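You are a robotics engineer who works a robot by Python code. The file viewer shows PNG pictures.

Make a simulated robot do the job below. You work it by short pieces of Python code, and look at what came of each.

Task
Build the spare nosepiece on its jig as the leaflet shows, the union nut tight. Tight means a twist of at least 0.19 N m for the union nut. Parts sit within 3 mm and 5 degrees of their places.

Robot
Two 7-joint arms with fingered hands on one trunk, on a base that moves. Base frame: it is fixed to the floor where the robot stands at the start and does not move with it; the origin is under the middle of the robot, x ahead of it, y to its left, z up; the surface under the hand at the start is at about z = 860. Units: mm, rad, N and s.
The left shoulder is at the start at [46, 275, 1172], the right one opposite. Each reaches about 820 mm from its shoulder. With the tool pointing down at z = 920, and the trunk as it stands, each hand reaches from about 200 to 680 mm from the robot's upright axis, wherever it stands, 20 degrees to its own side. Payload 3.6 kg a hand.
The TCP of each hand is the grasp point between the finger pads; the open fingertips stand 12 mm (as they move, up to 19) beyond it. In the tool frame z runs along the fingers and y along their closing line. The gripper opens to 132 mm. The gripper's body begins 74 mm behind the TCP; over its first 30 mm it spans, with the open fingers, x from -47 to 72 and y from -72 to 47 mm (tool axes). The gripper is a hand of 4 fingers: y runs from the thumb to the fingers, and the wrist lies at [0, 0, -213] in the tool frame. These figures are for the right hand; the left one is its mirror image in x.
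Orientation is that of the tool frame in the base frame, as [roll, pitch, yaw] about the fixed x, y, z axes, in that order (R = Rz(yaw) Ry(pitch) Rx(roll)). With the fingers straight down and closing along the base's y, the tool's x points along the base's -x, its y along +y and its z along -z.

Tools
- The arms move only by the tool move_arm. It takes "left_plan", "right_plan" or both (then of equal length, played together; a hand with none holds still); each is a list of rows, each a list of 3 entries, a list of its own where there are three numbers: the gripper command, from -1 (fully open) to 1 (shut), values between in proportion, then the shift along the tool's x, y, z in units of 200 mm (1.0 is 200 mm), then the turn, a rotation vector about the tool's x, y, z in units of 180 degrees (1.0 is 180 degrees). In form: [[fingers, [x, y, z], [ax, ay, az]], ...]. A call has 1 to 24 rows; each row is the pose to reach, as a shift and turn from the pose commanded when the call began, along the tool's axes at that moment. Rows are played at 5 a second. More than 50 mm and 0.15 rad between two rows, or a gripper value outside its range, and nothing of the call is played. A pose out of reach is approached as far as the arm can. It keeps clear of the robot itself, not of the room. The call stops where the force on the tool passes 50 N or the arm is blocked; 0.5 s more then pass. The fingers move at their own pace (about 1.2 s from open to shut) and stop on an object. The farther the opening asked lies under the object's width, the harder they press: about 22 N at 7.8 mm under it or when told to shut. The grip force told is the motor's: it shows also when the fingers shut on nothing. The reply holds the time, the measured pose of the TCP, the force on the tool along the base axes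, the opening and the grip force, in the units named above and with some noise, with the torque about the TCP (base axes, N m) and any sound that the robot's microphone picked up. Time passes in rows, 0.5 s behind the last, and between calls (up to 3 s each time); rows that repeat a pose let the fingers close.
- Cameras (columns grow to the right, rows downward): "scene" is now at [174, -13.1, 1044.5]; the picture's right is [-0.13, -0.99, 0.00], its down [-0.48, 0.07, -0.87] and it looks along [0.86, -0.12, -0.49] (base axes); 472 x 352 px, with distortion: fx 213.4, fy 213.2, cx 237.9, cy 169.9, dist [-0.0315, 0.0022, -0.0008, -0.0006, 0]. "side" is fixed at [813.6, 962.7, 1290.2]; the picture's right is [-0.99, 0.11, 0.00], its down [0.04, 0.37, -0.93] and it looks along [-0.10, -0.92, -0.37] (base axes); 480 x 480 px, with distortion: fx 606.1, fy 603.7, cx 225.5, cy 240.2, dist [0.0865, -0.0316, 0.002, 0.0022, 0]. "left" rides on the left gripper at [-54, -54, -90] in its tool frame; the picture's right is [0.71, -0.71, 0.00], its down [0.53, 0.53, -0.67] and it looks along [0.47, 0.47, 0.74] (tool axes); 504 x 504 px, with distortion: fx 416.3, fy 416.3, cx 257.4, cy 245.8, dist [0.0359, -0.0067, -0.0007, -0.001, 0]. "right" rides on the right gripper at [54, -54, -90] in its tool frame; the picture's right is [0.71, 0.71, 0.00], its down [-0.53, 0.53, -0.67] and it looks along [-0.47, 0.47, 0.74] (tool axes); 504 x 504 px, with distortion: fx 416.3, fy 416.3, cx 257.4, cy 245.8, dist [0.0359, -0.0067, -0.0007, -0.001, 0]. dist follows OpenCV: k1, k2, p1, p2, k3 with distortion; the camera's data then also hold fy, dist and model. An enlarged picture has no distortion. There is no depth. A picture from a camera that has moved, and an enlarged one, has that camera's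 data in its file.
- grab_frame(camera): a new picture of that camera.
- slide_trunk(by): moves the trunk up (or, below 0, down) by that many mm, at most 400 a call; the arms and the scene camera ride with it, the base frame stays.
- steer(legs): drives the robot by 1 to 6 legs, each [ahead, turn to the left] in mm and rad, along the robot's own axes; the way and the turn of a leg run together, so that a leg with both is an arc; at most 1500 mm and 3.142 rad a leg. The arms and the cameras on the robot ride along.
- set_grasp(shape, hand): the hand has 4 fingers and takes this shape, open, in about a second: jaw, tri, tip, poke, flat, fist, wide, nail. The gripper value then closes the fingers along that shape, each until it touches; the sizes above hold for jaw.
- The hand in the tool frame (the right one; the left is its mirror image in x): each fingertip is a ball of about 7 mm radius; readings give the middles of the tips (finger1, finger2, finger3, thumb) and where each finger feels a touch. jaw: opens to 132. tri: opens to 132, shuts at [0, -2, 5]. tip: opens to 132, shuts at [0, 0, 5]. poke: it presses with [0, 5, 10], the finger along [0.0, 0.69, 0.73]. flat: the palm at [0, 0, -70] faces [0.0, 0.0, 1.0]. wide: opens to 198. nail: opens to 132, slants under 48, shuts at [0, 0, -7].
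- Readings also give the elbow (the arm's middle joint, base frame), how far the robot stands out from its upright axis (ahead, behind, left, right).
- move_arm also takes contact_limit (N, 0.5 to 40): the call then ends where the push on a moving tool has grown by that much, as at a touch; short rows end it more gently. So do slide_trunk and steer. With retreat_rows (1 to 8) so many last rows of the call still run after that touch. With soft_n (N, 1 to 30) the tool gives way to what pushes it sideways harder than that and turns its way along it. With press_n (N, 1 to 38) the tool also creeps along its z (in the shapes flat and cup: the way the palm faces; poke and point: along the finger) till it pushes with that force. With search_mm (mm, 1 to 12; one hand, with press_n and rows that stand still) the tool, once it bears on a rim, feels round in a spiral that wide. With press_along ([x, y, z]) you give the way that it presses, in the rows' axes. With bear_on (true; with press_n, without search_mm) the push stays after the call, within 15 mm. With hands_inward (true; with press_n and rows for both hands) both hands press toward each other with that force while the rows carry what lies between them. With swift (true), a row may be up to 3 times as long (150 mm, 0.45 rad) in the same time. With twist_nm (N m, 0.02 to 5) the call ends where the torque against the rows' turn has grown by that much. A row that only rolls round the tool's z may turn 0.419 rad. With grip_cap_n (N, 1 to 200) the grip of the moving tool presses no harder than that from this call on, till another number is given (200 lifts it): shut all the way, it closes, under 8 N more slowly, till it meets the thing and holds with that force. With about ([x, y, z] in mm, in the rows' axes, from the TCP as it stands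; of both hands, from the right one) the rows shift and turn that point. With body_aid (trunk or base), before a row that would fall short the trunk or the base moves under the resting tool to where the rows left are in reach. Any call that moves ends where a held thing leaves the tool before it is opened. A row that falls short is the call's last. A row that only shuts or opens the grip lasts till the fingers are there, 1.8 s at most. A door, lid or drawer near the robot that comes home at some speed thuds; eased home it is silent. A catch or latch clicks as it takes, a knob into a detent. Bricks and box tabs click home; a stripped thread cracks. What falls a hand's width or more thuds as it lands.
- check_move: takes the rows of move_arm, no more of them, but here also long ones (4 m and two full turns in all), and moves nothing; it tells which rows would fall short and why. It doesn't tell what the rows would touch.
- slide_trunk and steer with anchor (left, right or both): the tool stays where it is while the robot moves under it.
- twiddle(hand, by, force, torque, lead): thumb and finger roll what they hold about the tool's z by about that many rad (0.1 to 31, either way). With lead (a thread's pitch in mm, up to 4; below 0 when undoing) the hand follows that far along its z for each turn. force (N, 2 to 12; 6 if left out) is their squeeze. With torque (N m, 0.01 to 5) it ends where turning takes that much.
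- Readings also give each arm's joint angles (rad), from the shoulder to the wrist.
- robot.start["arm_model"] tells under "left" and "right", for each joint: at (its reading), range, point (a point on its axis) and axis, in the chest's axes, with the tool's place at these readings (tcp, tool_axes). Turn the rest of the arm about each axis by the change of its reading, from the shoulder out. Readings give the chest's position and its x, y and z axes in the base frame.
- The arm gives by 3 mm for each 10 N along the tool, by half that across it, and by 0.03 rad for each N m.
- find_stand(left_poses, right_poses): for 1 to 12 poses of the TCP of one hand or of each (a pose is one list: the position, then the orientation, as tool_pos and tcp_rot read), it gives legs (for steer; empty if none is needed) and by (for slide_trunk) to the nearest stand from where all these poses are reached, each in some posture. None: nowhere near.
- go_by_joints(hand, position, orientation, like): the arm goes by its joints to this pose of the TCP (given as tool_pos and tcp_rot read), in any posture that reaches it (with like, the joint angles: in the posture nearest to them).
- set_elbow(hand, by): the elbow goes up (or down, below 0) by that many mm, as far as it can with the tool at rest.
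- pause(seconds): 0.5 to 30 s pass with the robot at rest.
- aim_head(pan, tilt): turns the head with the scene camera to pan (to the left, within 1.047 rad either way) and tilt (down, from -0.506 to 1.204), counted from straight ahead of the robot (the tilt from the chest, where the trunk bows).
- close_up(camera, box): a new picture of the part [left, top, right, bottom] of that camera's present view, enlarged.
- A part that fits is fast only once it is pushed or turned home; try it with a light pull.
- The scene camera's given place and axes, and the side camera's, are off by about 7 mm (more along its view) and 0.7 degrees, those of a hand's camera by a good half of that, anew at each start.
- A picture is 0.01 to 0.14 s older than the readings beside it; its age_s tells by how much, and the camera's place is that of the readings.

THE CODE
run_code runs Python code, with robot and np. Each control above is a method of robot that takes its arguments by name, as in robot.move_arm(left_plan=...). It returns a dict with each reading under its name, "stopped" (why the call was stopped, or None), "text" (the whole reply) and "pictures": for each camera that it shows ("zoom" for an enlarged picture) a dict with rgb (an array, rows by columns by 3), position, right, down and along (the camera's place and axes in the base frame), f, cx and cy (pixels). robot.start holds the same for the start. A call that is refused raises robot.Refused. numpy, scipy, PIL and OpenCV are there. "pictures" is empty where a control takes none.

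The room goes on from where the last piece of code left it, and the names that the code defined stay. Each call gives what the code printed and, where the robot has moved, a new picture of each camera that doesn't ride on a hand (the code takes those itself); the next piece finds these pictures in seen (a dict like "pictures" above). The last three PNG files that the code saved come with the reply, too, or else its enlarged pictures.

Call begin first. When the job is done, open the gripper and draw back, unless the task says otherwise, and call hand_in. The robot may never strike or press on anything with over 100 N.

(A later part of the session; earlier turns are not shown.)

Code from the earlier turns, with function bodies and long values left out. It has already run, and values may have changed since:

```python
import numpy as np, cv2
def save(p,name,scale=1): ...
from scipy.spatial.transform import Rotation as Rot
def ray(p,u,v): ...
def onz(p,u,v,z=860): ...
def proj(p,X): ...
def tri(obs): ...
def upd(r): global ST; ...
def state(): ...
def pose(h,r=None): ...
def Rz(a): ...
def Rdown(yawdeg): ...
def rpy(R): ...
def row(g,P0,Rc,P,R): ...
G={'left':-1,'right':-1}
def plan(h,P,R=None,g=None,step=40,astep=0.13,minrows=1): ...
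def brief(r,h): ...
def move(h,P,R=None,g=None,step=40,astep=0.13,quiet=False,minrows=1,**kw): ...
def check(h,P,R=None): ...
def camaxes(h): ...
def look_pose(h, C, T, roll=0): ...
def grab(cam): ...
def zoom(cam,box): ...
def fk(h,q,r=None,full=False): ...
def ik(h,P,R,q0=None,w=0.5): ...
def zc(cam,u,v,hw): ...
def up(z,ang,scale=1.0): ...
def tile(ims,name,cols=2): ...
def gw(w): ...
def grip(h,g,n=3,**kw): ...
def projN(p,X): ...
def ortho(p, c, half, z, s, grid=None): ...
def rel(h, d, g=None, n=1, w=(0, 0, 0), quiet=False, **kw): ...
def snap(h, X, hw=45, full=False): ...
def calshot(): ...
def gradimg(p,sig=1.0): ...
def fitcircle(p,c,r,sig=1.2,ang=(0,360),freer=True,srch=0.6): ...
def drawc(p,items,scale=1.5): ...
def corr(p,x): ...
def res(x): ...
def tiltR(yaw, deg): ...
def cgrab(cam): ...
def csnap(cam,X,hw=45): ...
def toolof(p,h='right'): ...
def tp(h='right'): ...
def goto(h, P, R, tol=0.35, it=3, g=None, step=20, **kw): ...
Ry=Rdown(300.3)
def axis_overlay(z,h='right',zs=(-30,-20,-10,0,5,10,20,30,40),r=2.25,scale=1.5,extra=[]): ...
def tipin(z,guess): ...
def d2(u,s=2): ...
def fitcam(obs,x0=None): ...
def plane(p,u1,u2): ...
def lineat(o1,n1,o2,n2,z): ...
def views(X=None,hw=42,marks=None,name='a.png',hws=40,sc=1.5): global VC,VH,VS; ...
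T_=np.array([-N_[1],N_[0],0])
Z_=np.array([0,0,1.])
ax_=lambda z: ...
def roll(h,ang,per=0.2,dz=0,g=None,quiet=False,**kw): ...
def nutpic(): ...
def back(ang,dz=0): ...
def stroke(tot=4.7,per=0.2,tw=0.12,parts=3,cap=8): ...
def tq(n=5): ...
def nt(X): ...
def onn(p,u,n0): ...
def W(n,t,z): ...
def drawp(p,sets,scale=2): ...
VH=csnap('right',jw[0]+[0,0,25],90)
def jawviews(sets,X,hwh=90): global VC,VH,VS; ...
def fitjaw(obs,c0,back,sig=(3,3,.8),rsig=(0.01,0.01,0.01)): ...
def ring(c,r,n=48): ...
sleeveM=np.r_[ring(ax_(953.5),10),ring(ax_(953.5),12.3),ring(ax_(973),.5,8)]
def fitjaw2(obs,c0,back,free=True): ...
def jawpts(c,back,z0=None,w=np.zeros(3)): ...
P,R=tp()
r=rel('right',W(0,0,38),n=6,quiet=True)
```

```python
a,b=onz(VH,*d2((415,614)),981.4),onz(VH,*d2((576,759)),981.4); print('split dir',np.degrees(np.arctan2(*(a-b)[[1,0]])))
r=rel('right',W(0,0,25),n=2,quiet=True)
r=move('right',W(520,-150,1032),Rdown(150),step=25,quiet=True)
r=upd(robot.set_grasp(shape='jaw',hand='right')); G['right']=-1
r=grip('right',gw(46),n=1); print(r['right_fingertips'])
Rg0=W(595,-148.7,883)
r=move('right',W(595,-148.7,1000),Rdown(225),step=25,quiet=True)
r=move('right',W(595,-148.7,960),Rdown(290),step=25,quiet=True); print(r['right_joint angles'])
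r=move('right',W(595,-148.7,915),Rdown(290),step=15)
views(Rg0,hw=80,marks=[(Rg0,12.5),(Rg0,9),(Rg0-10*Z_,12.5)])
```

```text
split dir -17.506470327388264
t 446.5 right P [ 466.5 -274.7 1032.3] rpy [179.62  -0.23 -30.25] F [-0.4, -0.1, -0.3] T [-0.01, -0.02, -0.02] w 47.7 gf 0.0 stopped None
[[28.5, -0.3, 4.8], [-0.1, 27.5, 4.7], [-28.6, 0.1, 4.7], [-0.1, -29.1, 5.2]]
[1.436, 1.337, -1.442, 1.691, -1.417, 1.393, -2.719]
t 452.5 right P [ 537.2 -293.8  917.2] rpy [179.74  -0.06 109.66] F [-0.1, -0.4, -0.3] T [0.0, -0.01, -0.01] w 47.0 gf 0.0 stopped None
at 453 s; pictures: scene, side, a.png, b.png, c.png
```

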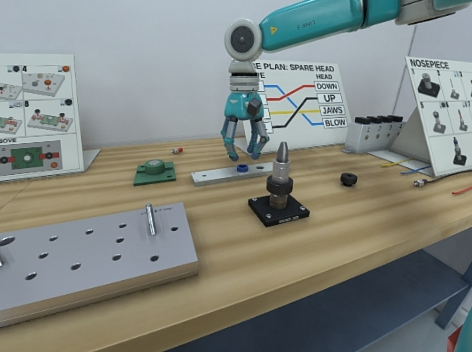

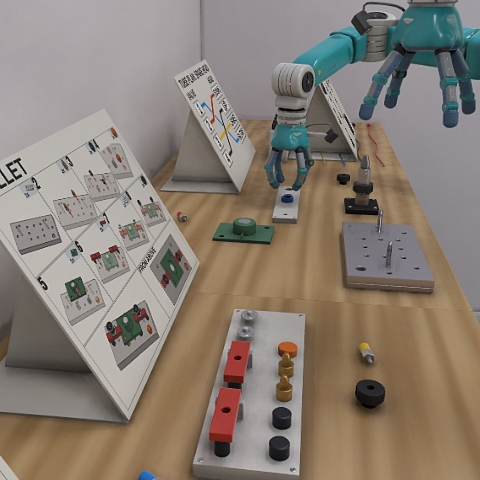

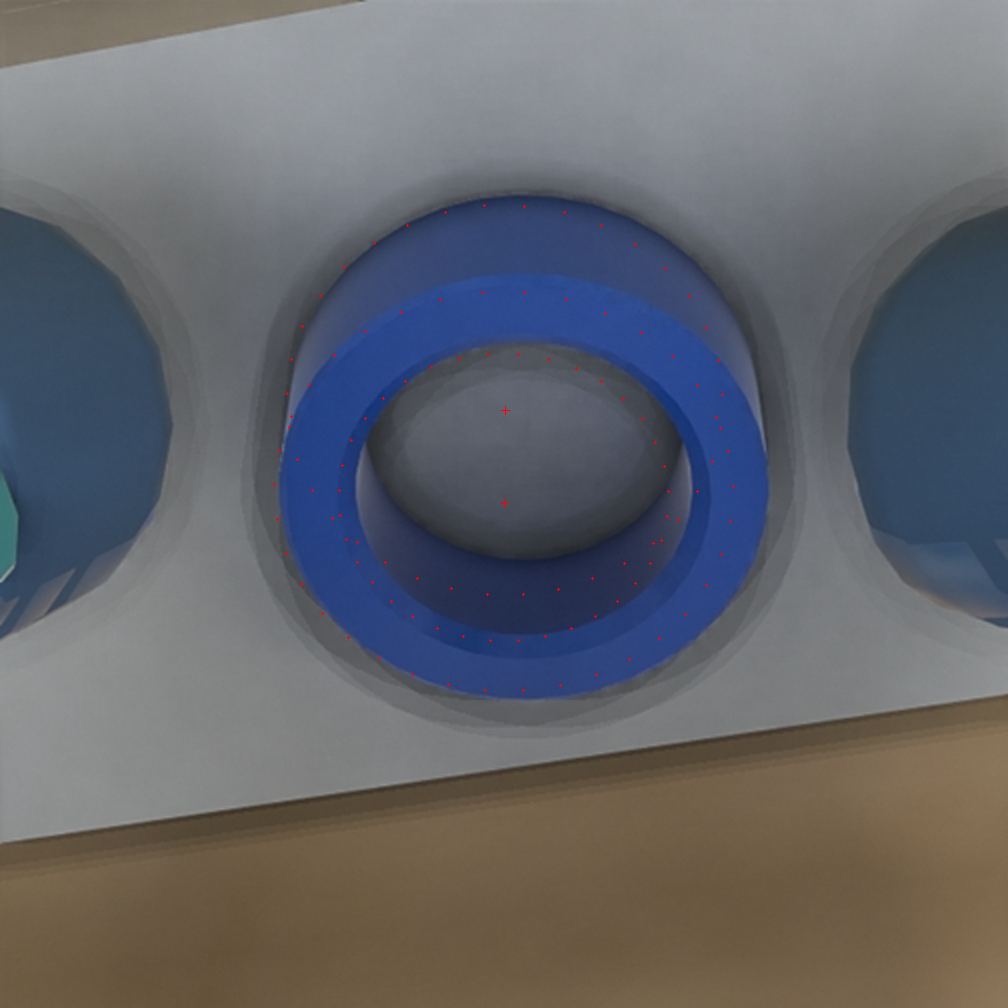

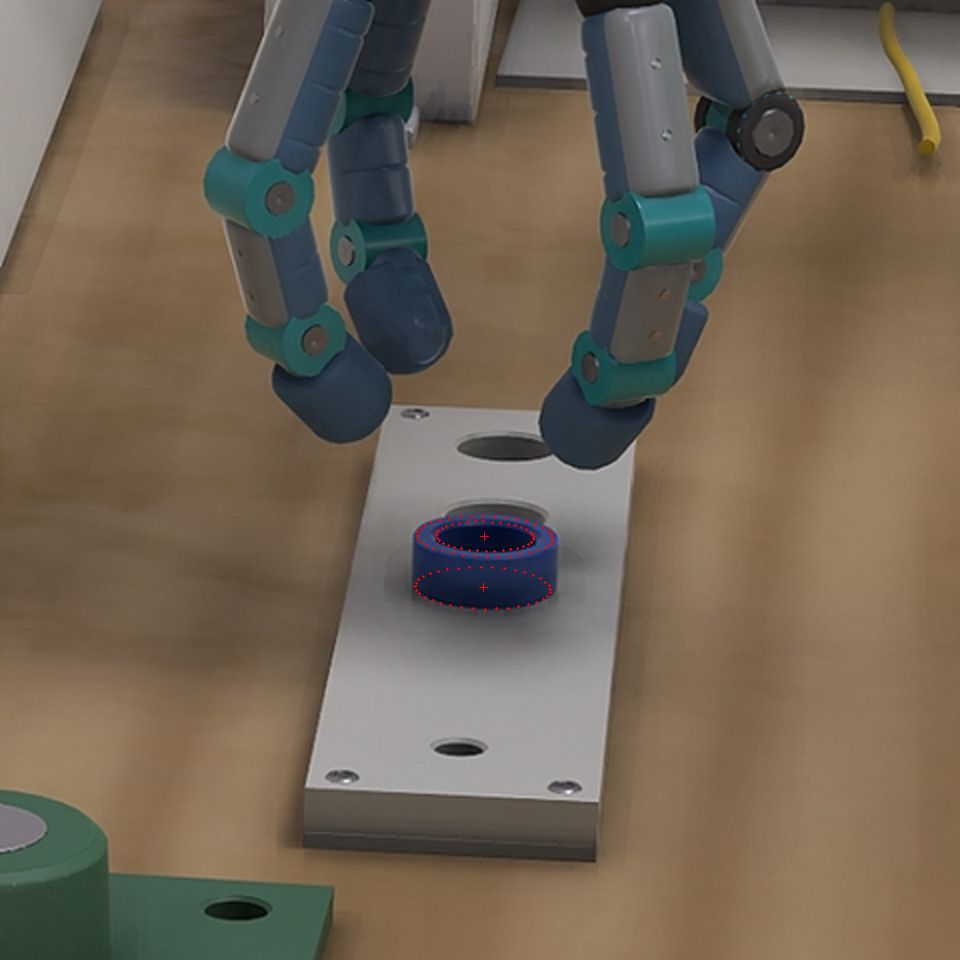

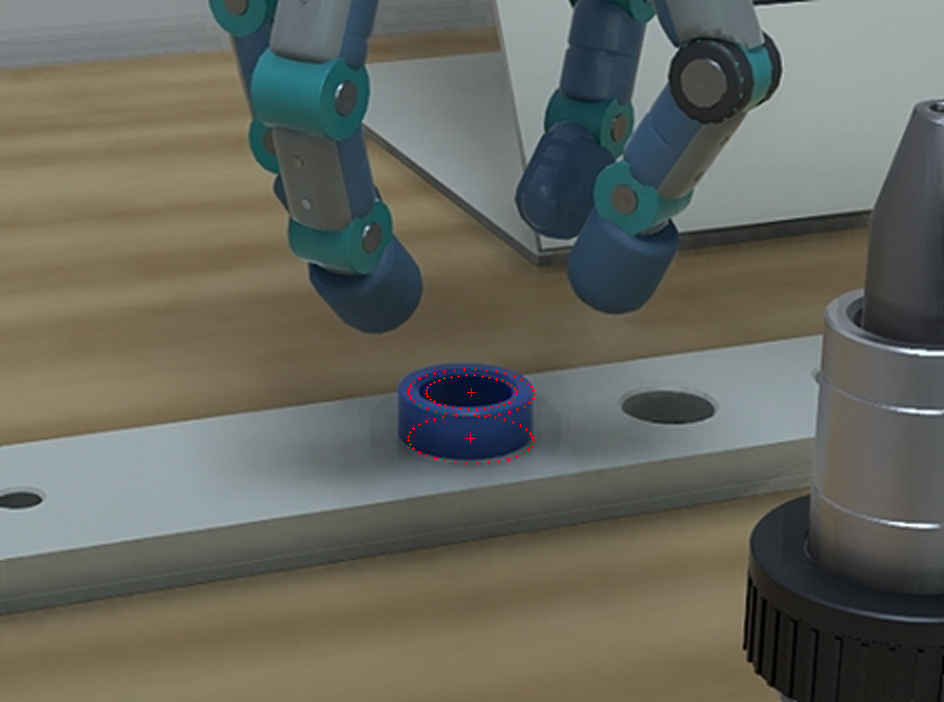

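```python
Rt=onz(VH,*d2((524,505)),883); P,R=tp(); d=Rt-P; print(d)
r=rel('right',[d[0],d[1],-22],g=gw(40),n=5,quiet=True,contact_limit=3)
r=rel('right',[0,0,-11],n=14,contact_limit=2); print(tp()[0],r.get('right_touch'))
if r['stopped']: r=rel('right',[0,0,1.0],quiet=True)
z=csnap('right',Rt,100); P,R=tp(); print(P)
im1=axis_overlay(z,zs=(P[2]-883,),r=13.2,scale=1.3)
r=grip('right',1,n=5,grip_cap_n=6); print(r.get('right_touch'),r['right_fingertips'],r['right_mean force'])
z=csnap('right',Rt,100); im2=axis_overlay(z,zs=(P[2]-883,),r=13.2,scale=1.3)
tile([im1,im2],'a.png'); save(csnap('side',Rt,40),'b.png',1.5)
```

```text
[  0.67   0.31 -35.73]
t 457.0 right P [ 537.7 -294.1  883.4] rpy [179.74  -0.06 109.66] F [0.0, -0.1, 1.0] T [0.0, -0.02, 0.01] w 39.9 gf 0.0 stopped None
[ 537.84 -294.31  885.29] None
[ 537.84 -294.31  885.29]
t 458.7 right P [ 537.7 -294.   883.3] rpy [179.74  -0.06 109.66] F [-0.3, 0.1, 0.6] T [-0.01, -0.03, -0.02] w 20.5 gf 6.3 stopped None
[[13.6, 0.0, 5.3], [0.3, 15.2, 5.5], [-11.5, 0.2, 4.9], [0.3, -12.5, 5.8]] [[18.5, -0.6, 5.3], [0.3, 18.9, 4.6], [-16.7, 0.2, 4.7], [0.4, -15.3, 5.1]] [-0.03, -0.11, 0.29]
at 459 s; pictures: scene, side, a.png, b.png
```

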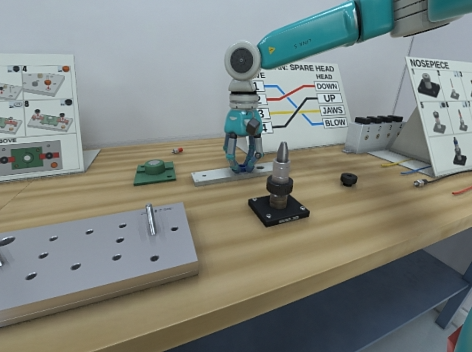

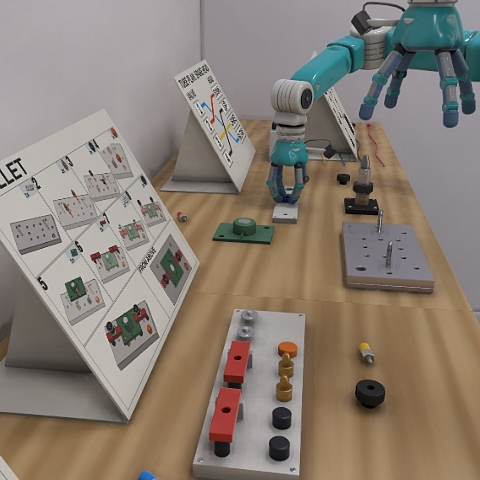

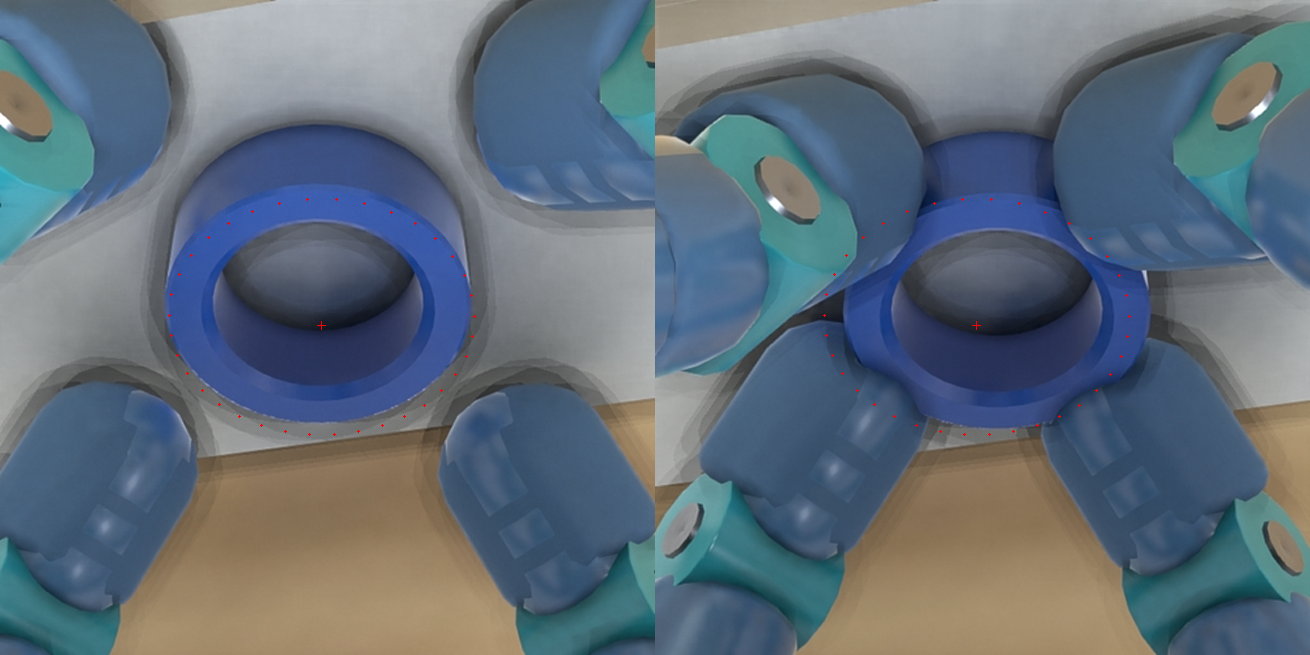

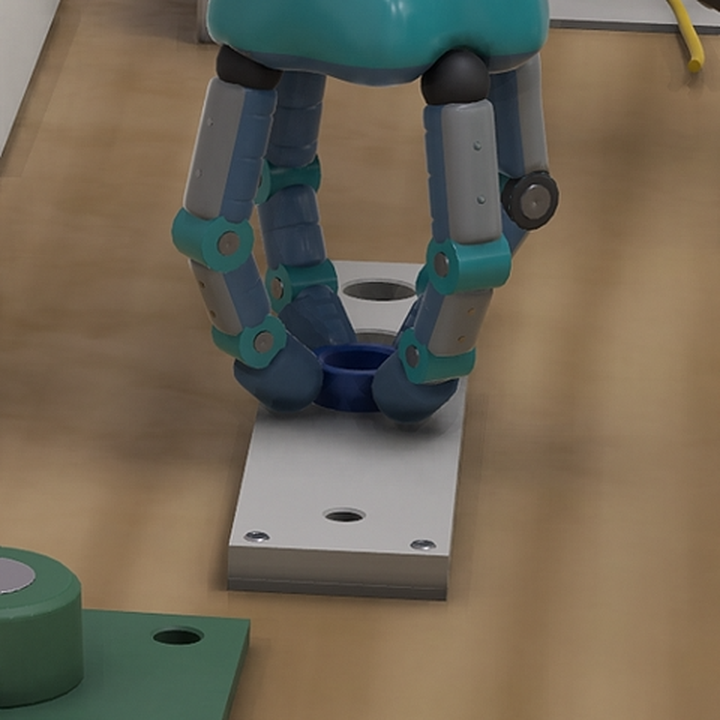

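```python
r=rel('right',20*Z_,n=5); print(r.get('right_touch'))
r=move('right',W(590,-148.7,1015),Rdown(290),step=25,quiet=True)
r=move('right',ax_(1015),Ry,step=20,quiet=True)
P,R=tp(); r=rel('right',ax_(986)-1.5*T_-P,n=10,w=np.degrees(Rot.from_matrix(Ry@R.T).as_rotvec()),contact_limit=2); print(r.get('right_touch'))
P,R=tp(); print(nt(P))
views(ax_(975),hw=100,marks=[(ax_(P[2]-2.3),13.2),(ax_(P[2]-2.3),10),(ax_(P[2]-12.3),13.2),(ax_(953.5),12.6,(0,255,0)),(ax_(981.3),4.5,(0,255,0))])
```

```text
t 460.0 right P [ 538.4 -294.4  902.7] rpy [179.62  -0.06 109.66] F [-0.2, -0.2, -0.5] T [0.0, 0.02, 0.0] w 20.0 gf 5.9 stopped None
[[14.2, -0.5, 5.3], [0.0, 15.3, 4.7], [-11.8, 0.1, 5.4], [-0.2, -11.3, 6.0]]
t 465.8 right P [ 382.7 -253.6  984.4] rpy [-179.97    0.17  120.15] F [0.5, -0.3, -0.6] T [-0.04, 0.02, 0.01] w 19.3 gf 4.4 stopped None
[[14.3, -0.8, 5.4], [-0.1, 15.3, 4.7], [-12.3, 0.2, 5.8], [-0.3, -12.6, 6.0]]
[ 434.88 -148.52  986.5 ]
at 466 s; pictures: scene, side, a.png, b.png, c.png
```

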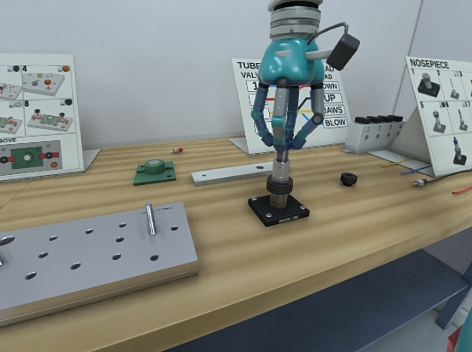

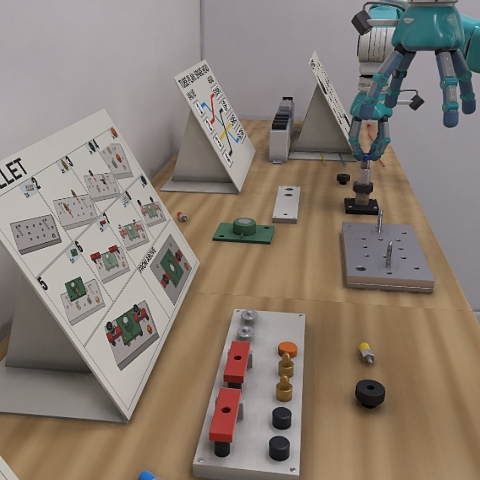

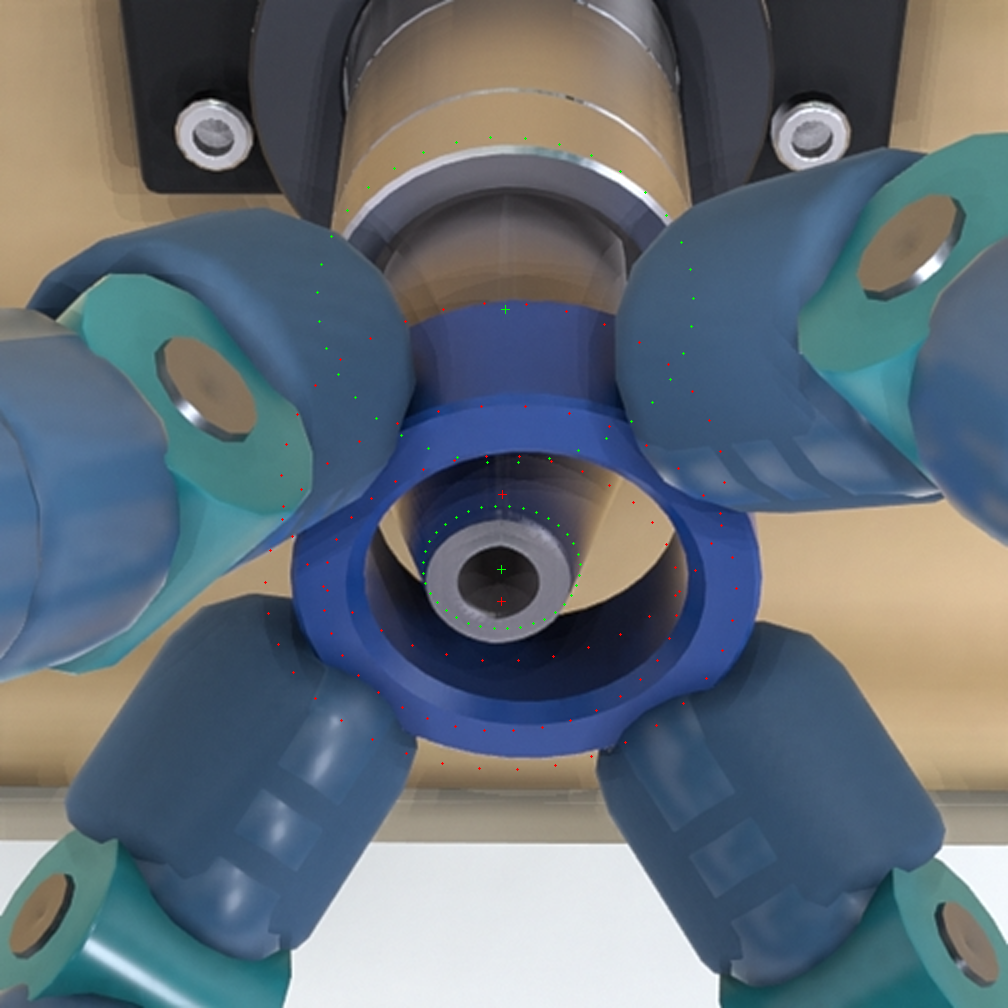

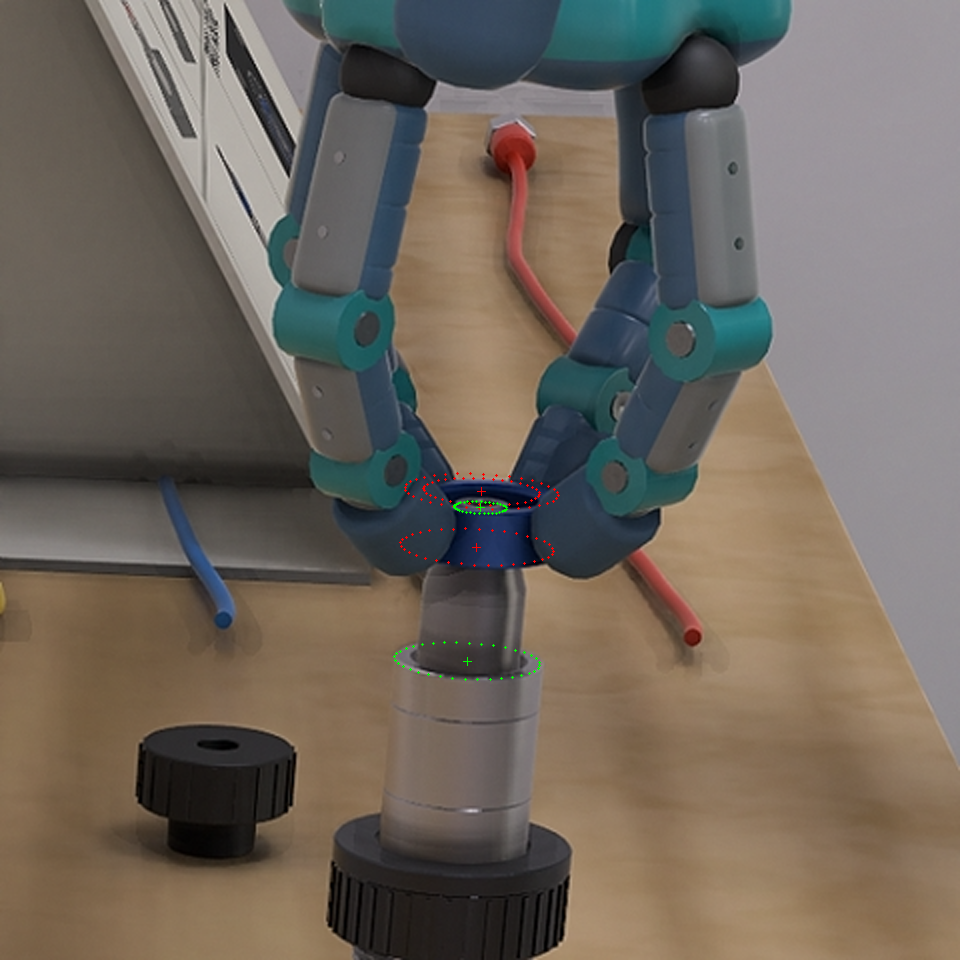

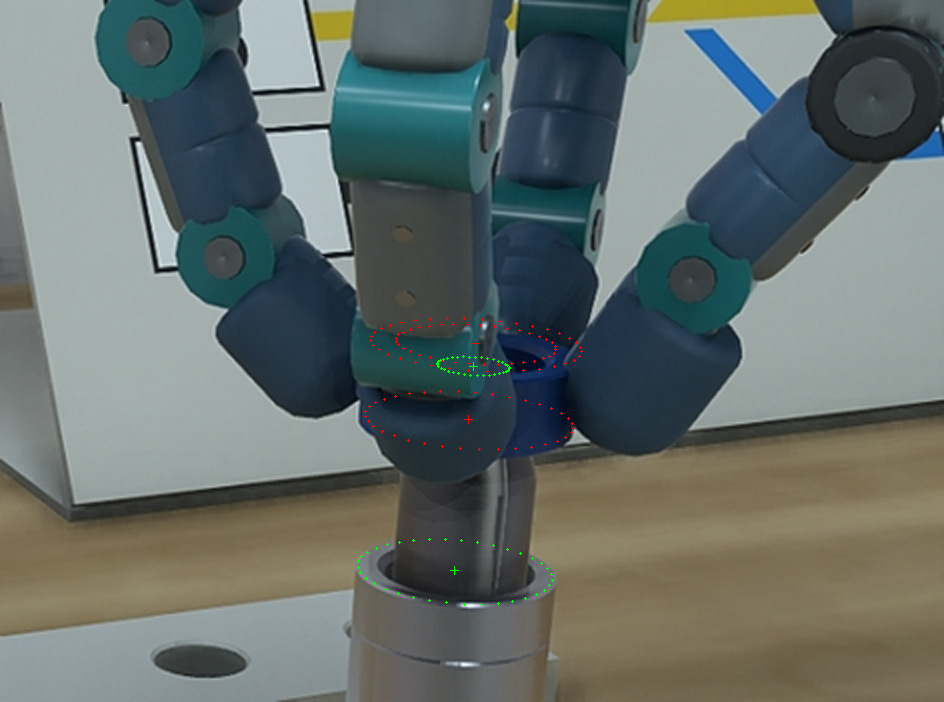

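```python
r=rel('right',W(1.0,-1.3,-2),n=3,contact_limit=2)
P,R=tp(); print(nt(P))
views(ax_(975),hw=100,marks=[(ax_(P[2]-3),13.2),(ax_(P[2]-3),10),(ax_(P[2]-13),13.2),(ax_(953.5),12.6,(0,255,0)),(ax_(981.3),4.5,(0,255,0))])
```

```text
t 466.8 right P [ 382.9 -256.1  982.3] rpy [-179.97    0.17  120.15] F [0.4, -0.8, -0.2] T [0.0, -0.01, 0.01] w 19.3 gf 4.3 stopped None
[ 435.88 -150.48  983.33]
at 467 s; pictures: scene, side, a.png, b.png, c.png
```

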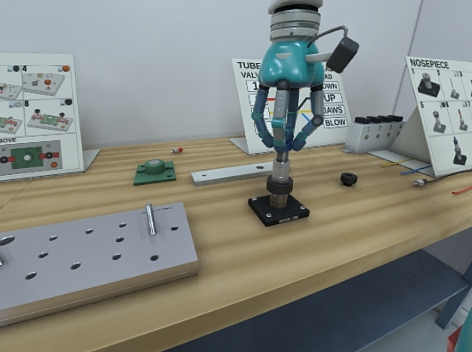

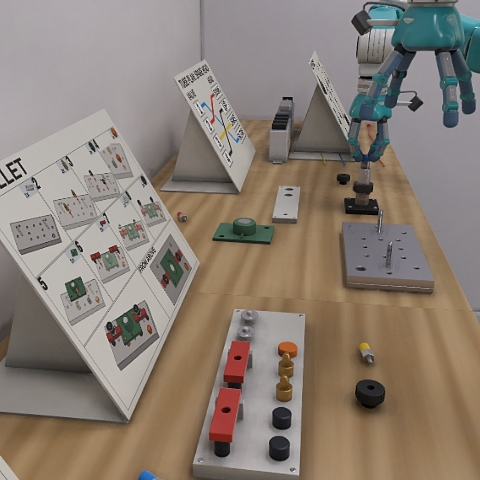

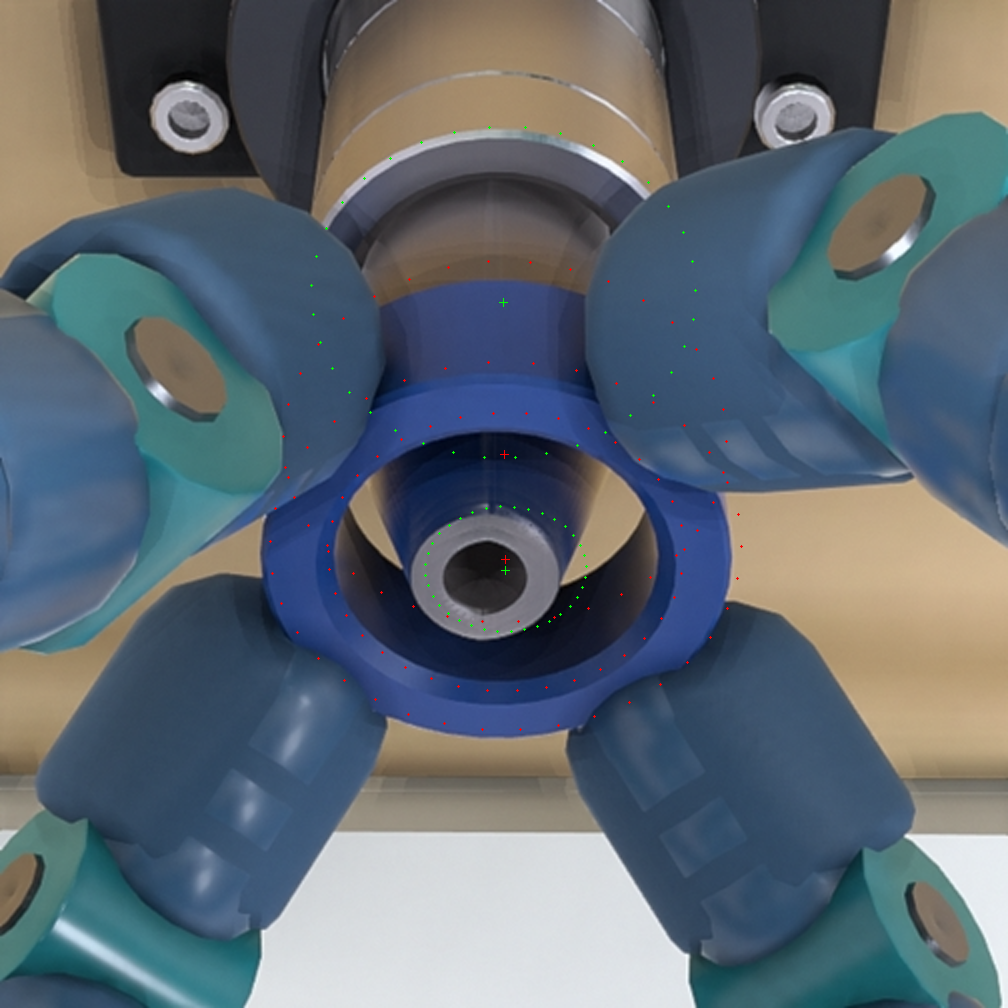

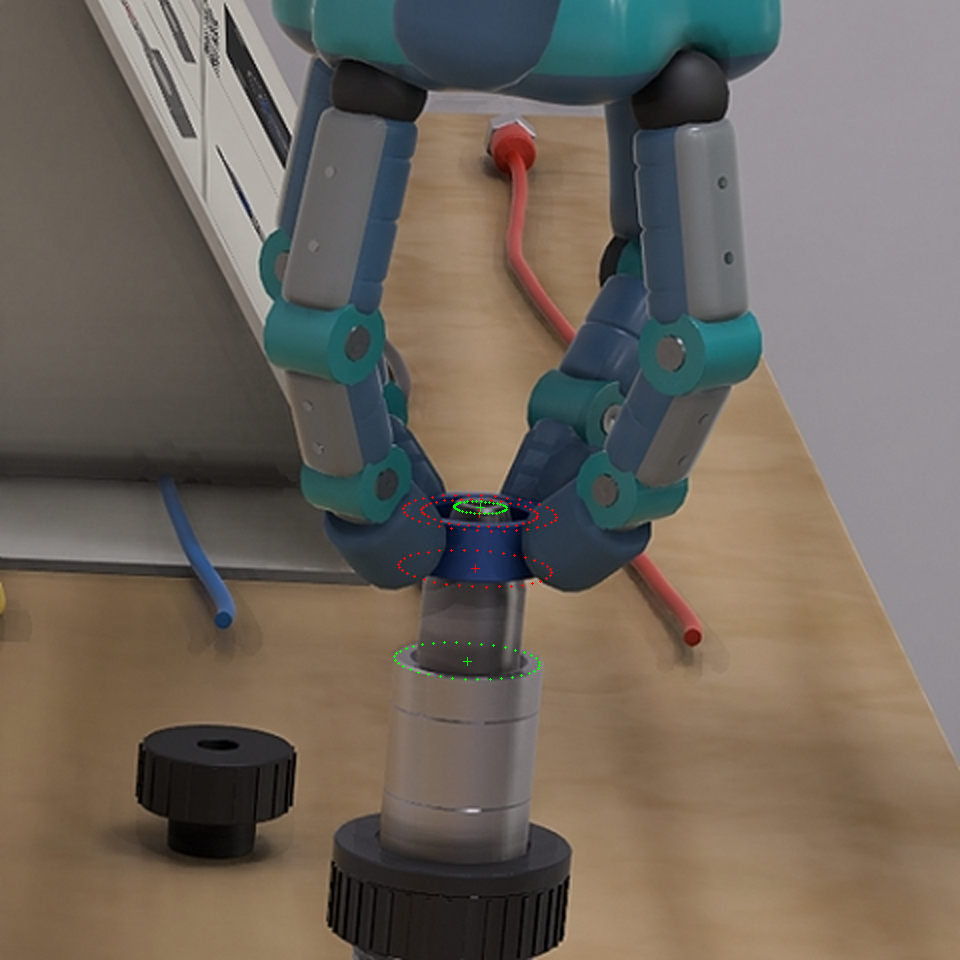

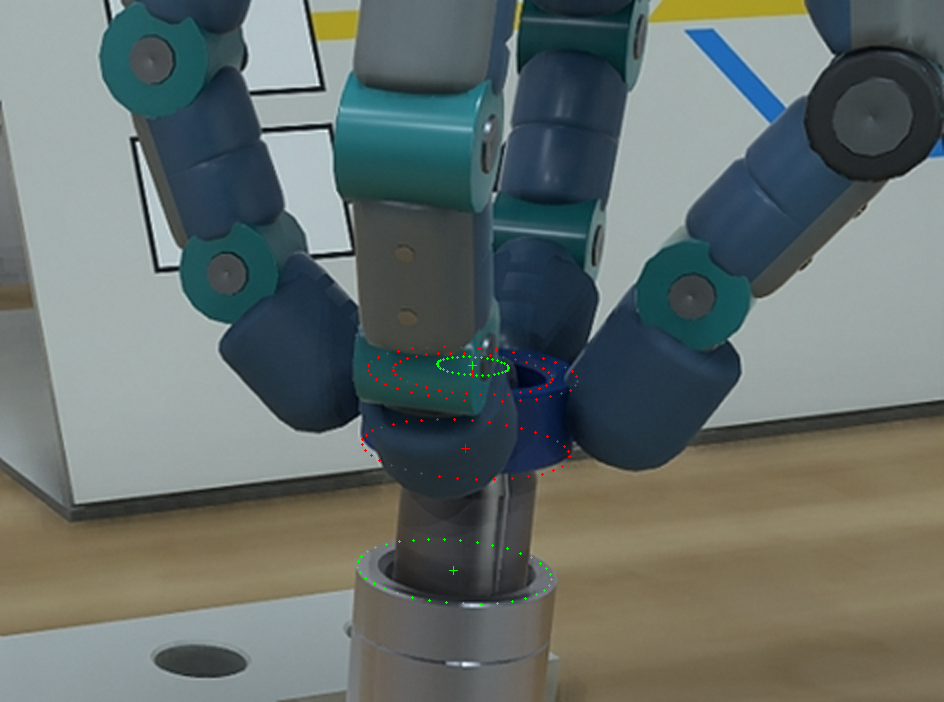

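```python
r=rel('right',W(0,-0.2,-22),n=22,contact_limit=2)
print(r['text'] if isinstance(r,dict) and 'text' in r else r)
print(tp())
views(ax_(965),hw=45)
```

```text
t 471.1 right P [ 383.  -254.8  964.3] rpy [179.91   0.17 120.15] F [0.5, 0.2, 1.7] T [0.03, 0.01, 0.01] w 21.6 gf 4.5 stopped stopped in row 19 (right hand): the force on the tool changed by as much as was asked; the commanded pose now lies on the row's line, as far along as the tool got
time: 471.1
left_tool_pos: [472.2, 177.8, 1150.6]
left_tcp_rot: [3.139, -0.002, -3.009]
left_contact_force: [0.0, 0.1, 0.1]
left_torque: [-0.01, 0.0, -0.02]
left_grip_width: 131.8
left_grasp_force: 0.0
left_shape: jaw
left_fingertips: [[-73.2, 0.2, 5.4], [-0.3, 72.3, 5.1], [72.9, -0.4, 4.3], [-0.2, -72.9, 4.9]]
left_joint angles: [1.798, 0.663, -1.087, 1.381, -1.328, 1.874, -0.408]
left_elbow: [309.8, 397.6, 1272.9]
right_tool_pos: [383.0, -254.8, 964.3]
right_tcp_rot: [3.14, 0.003, 2.097]
right_contact_force: [0.5, 0.2, 1.7]
right_torque: [0.03, 0.01, 0.01]
right_grip_width: 21.6
right_grasp_force: 4.5
right_shape: jaw
right_fingertips: [[18.5, -0.6, 5.3], [0.3, 18.9, 4.6], [-15.5, 0.0, 4.3], [-0.3, -15.8, 4.5]]
right_touch: [[13.7, 0.4, 5.1], [0.0, 14.9, 4.8], [-12.3, 0.3, 5.2], [0.6, -10.7, 4.1]]
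right_joint angles: [1.433, 1.564, -1.407, 2.356, -1.464, 1.347, -2.452]
right_elbow: [257.3, -511.1, 1244.7]
right joints allow a turn about the tool's z of: [5.411, -0.524]
trunk travel left (down, up): [-431.0, 245.0]
robot x, y, heading: [14.7, 21.6, 0.134]
stands out: [555.0, 257.0, 404.0, 628.0]
chest position: [21.4, 22.0, 1152.5]
chest axes: [[0.9908, 0.1324, -0.0276], [-0.1325, 0.9912, -0.0001], [0.0273, 0.0037, 0.9996]]
head pan, tilt: [-0.75, 0.4]
heard: snap
stopped in row 19 (right hand): the force on the tool changed by as much as was asked; the commanded pose now lies on the row's line, as far along as the tool got
(array([ 382.82, -256.09,  966.01]), array([[-0.5 ,  0.86,  0.  ],
       [ 0.86,  0.5 , -0.  ],
       [-0.  , -0.  , -1.  ]]))
at 471 s; pictures: scene, side, a.png, b.png, c.png
```

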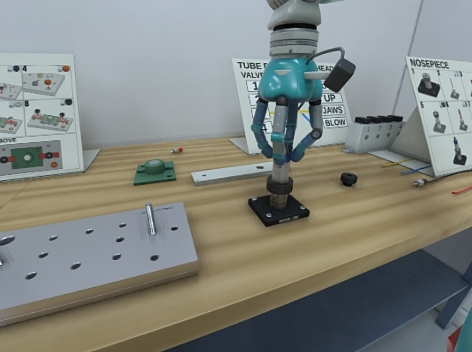

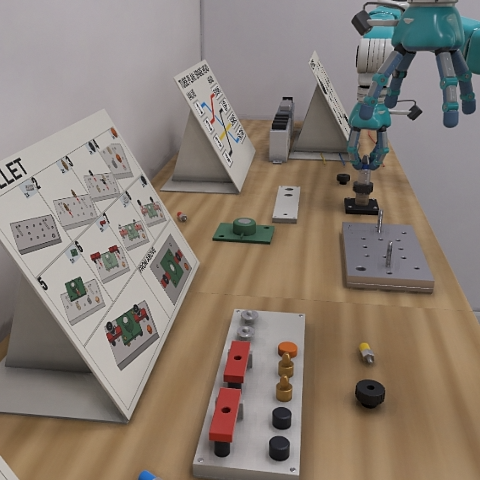

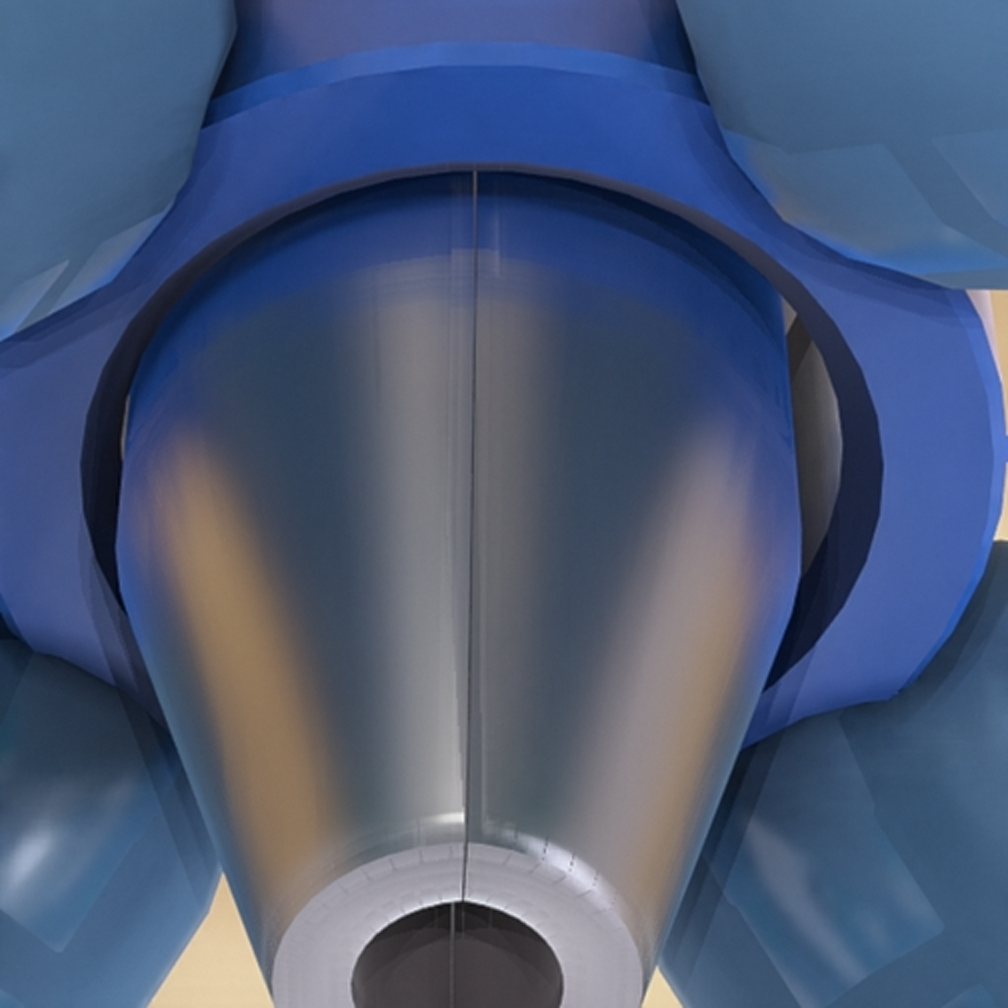

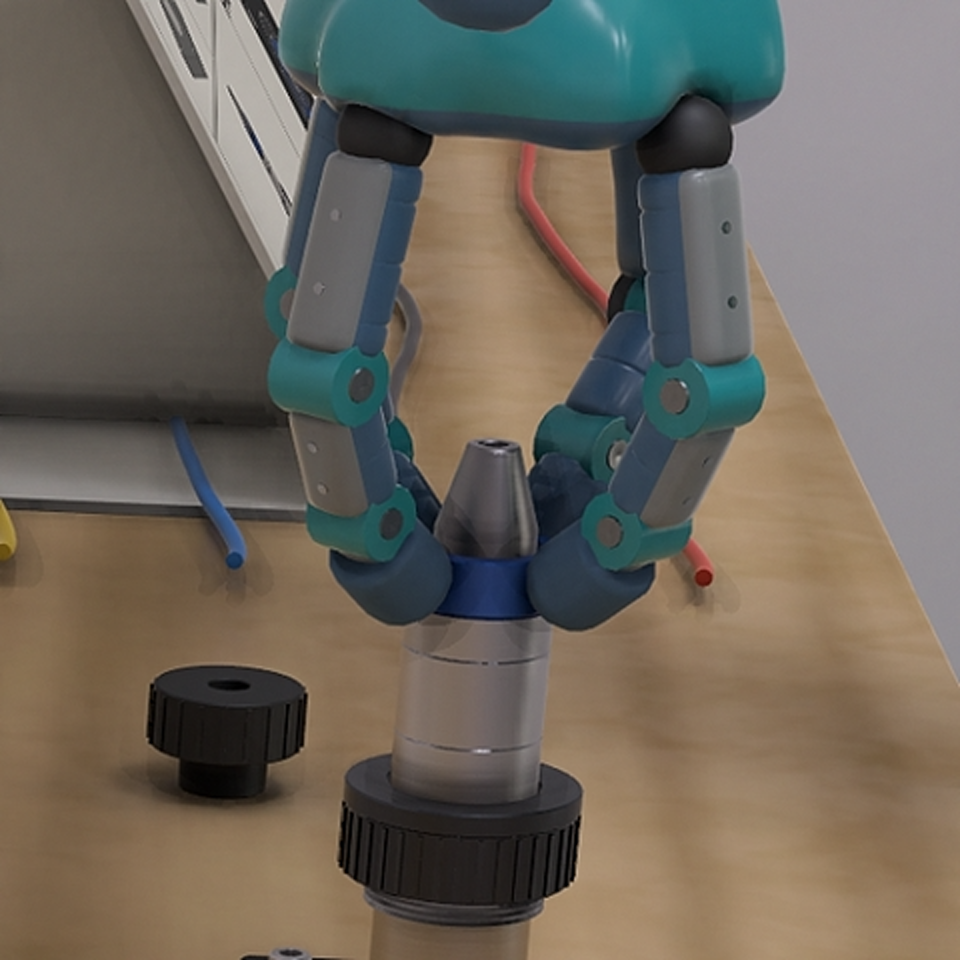

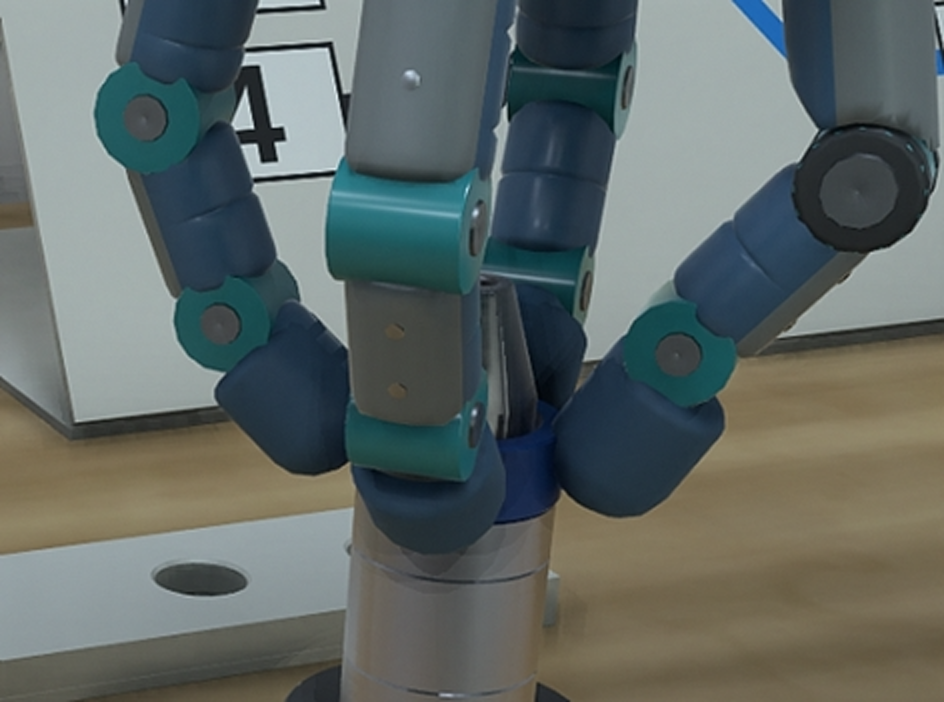

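```python
r=rel('right',W(0,0,-1.5),n=3,contact_limit=2.5)
r=robot.pause(seconds=1.0); print(r['right_tool_pos'],r['right_contact_force'],r['right_grip_width'],r.get('heard'))
p0=csnap('side',ax_(960),25); save(p0,'a.png',2)
r=rel('right',W(0,0,2.0),n=4,contact_limit=5)
r=robot.pause(seconds=1.0); print(r['right_tool_pos'],r['right_contact_force'],r['right_grip_width'],r.get('heard'))
p1=csnap('side',ax_(960),25); save(p1,'b.png',2)
```

```text
t 472.6 right P [ 382.8 -254.8  964.2] rpy [179.91   0.17 120.15] F [0.0, 0.5, 2.8] T [0.02, 0.01, 0.04] w 20.5 gf 6.1 stopped stopped in row 3 (right hand): the force on the tool changed by as much as was asked; the commanded pose now lies on the row's line, as far along as the tool got
[382.7, -254.7, 964.1] [0.6, 1.4, 3.1] 20.6 None
t 474.9 right P [ 382.8 -254.9  964.8] rpy [-179.97    0.17  120.15] F [0.7, -0.8, -1.2] T [-0.05, -0.01, 0.0] w 19.8 gf 3.7 stopped None
[382.9, -256.5, 966.8] [-0.2, 0.5, 0.0] 19.7 None
at 476 s; pictures: scene, side, a.png, b.png
```

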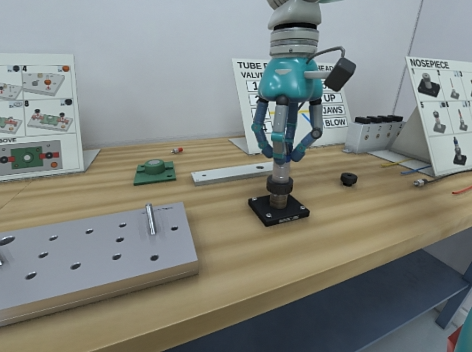

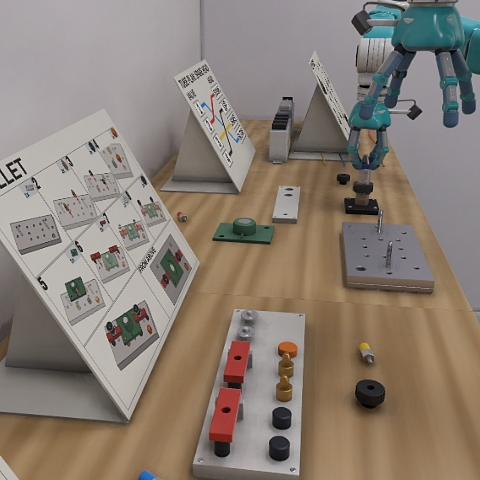

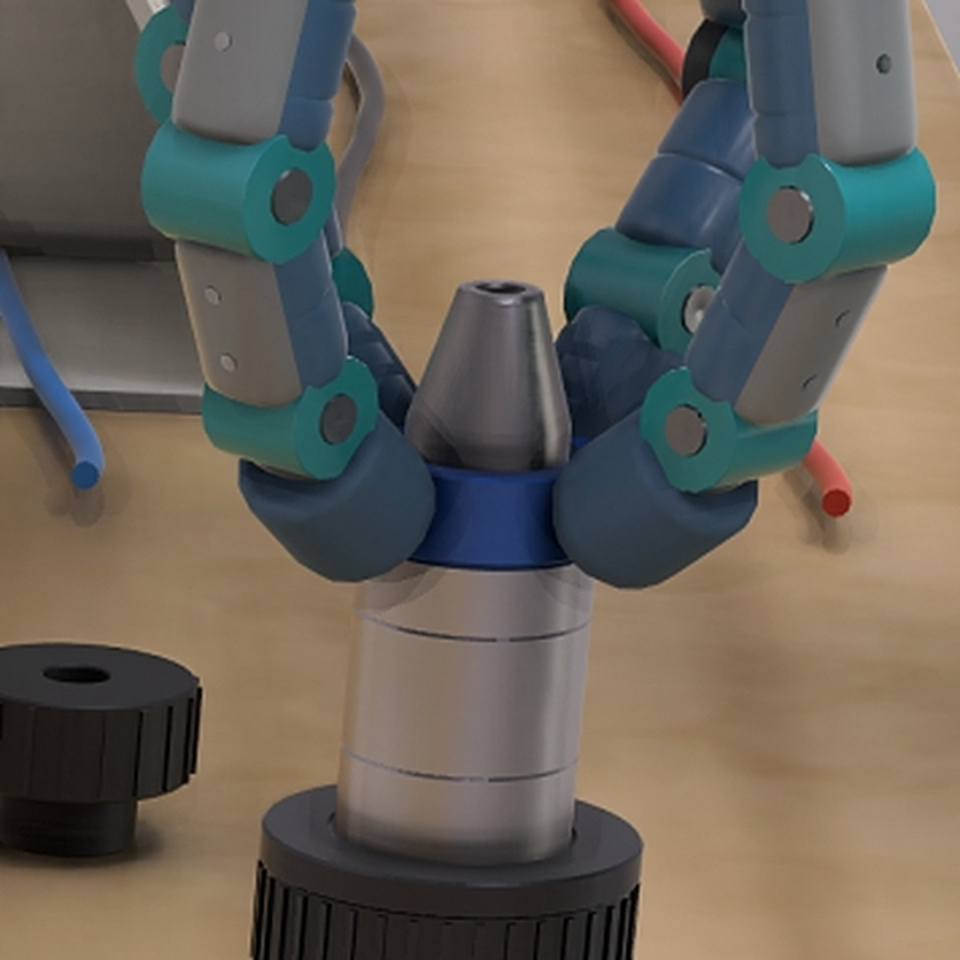

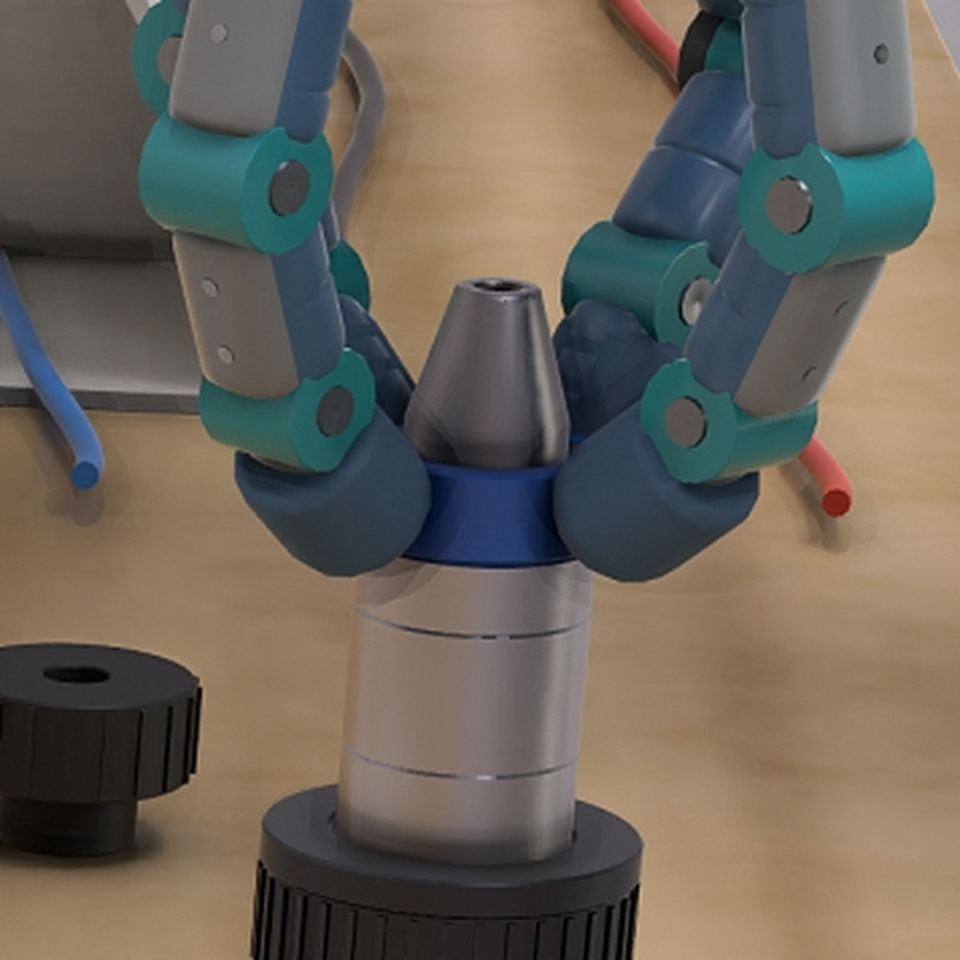

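```python
r=rel('right',W(0,0,2.0),n=4,contact_limit=2)
r=robot.pause(seconds=1.0); print(r['right_tool_pos'],r['right_contact_force'],r['right_grip_width'],r.get('heard'))
p1=csnap('side',ax_(960),25); save(p1,'b.png',2)
```

```text
t 477.2 right P [ 382.5 -256.3  966.6] rpy [-179.97    0.17  120.15] F [0.8, 0.6, 0.6] T [-0.01, -0.01, -0.03] w 19.9 gf 4.4 stopped stopped in row 4 (right hand): the force on the tool changed by as much as was asked; the commanded pose now lies on the row's line, as far along as the tool got
[383.2, -256.4, 966.8] [-1.3, 0.3, 0.1] 20.3 None
at 478 s; pictures: scene, side, b.png
```

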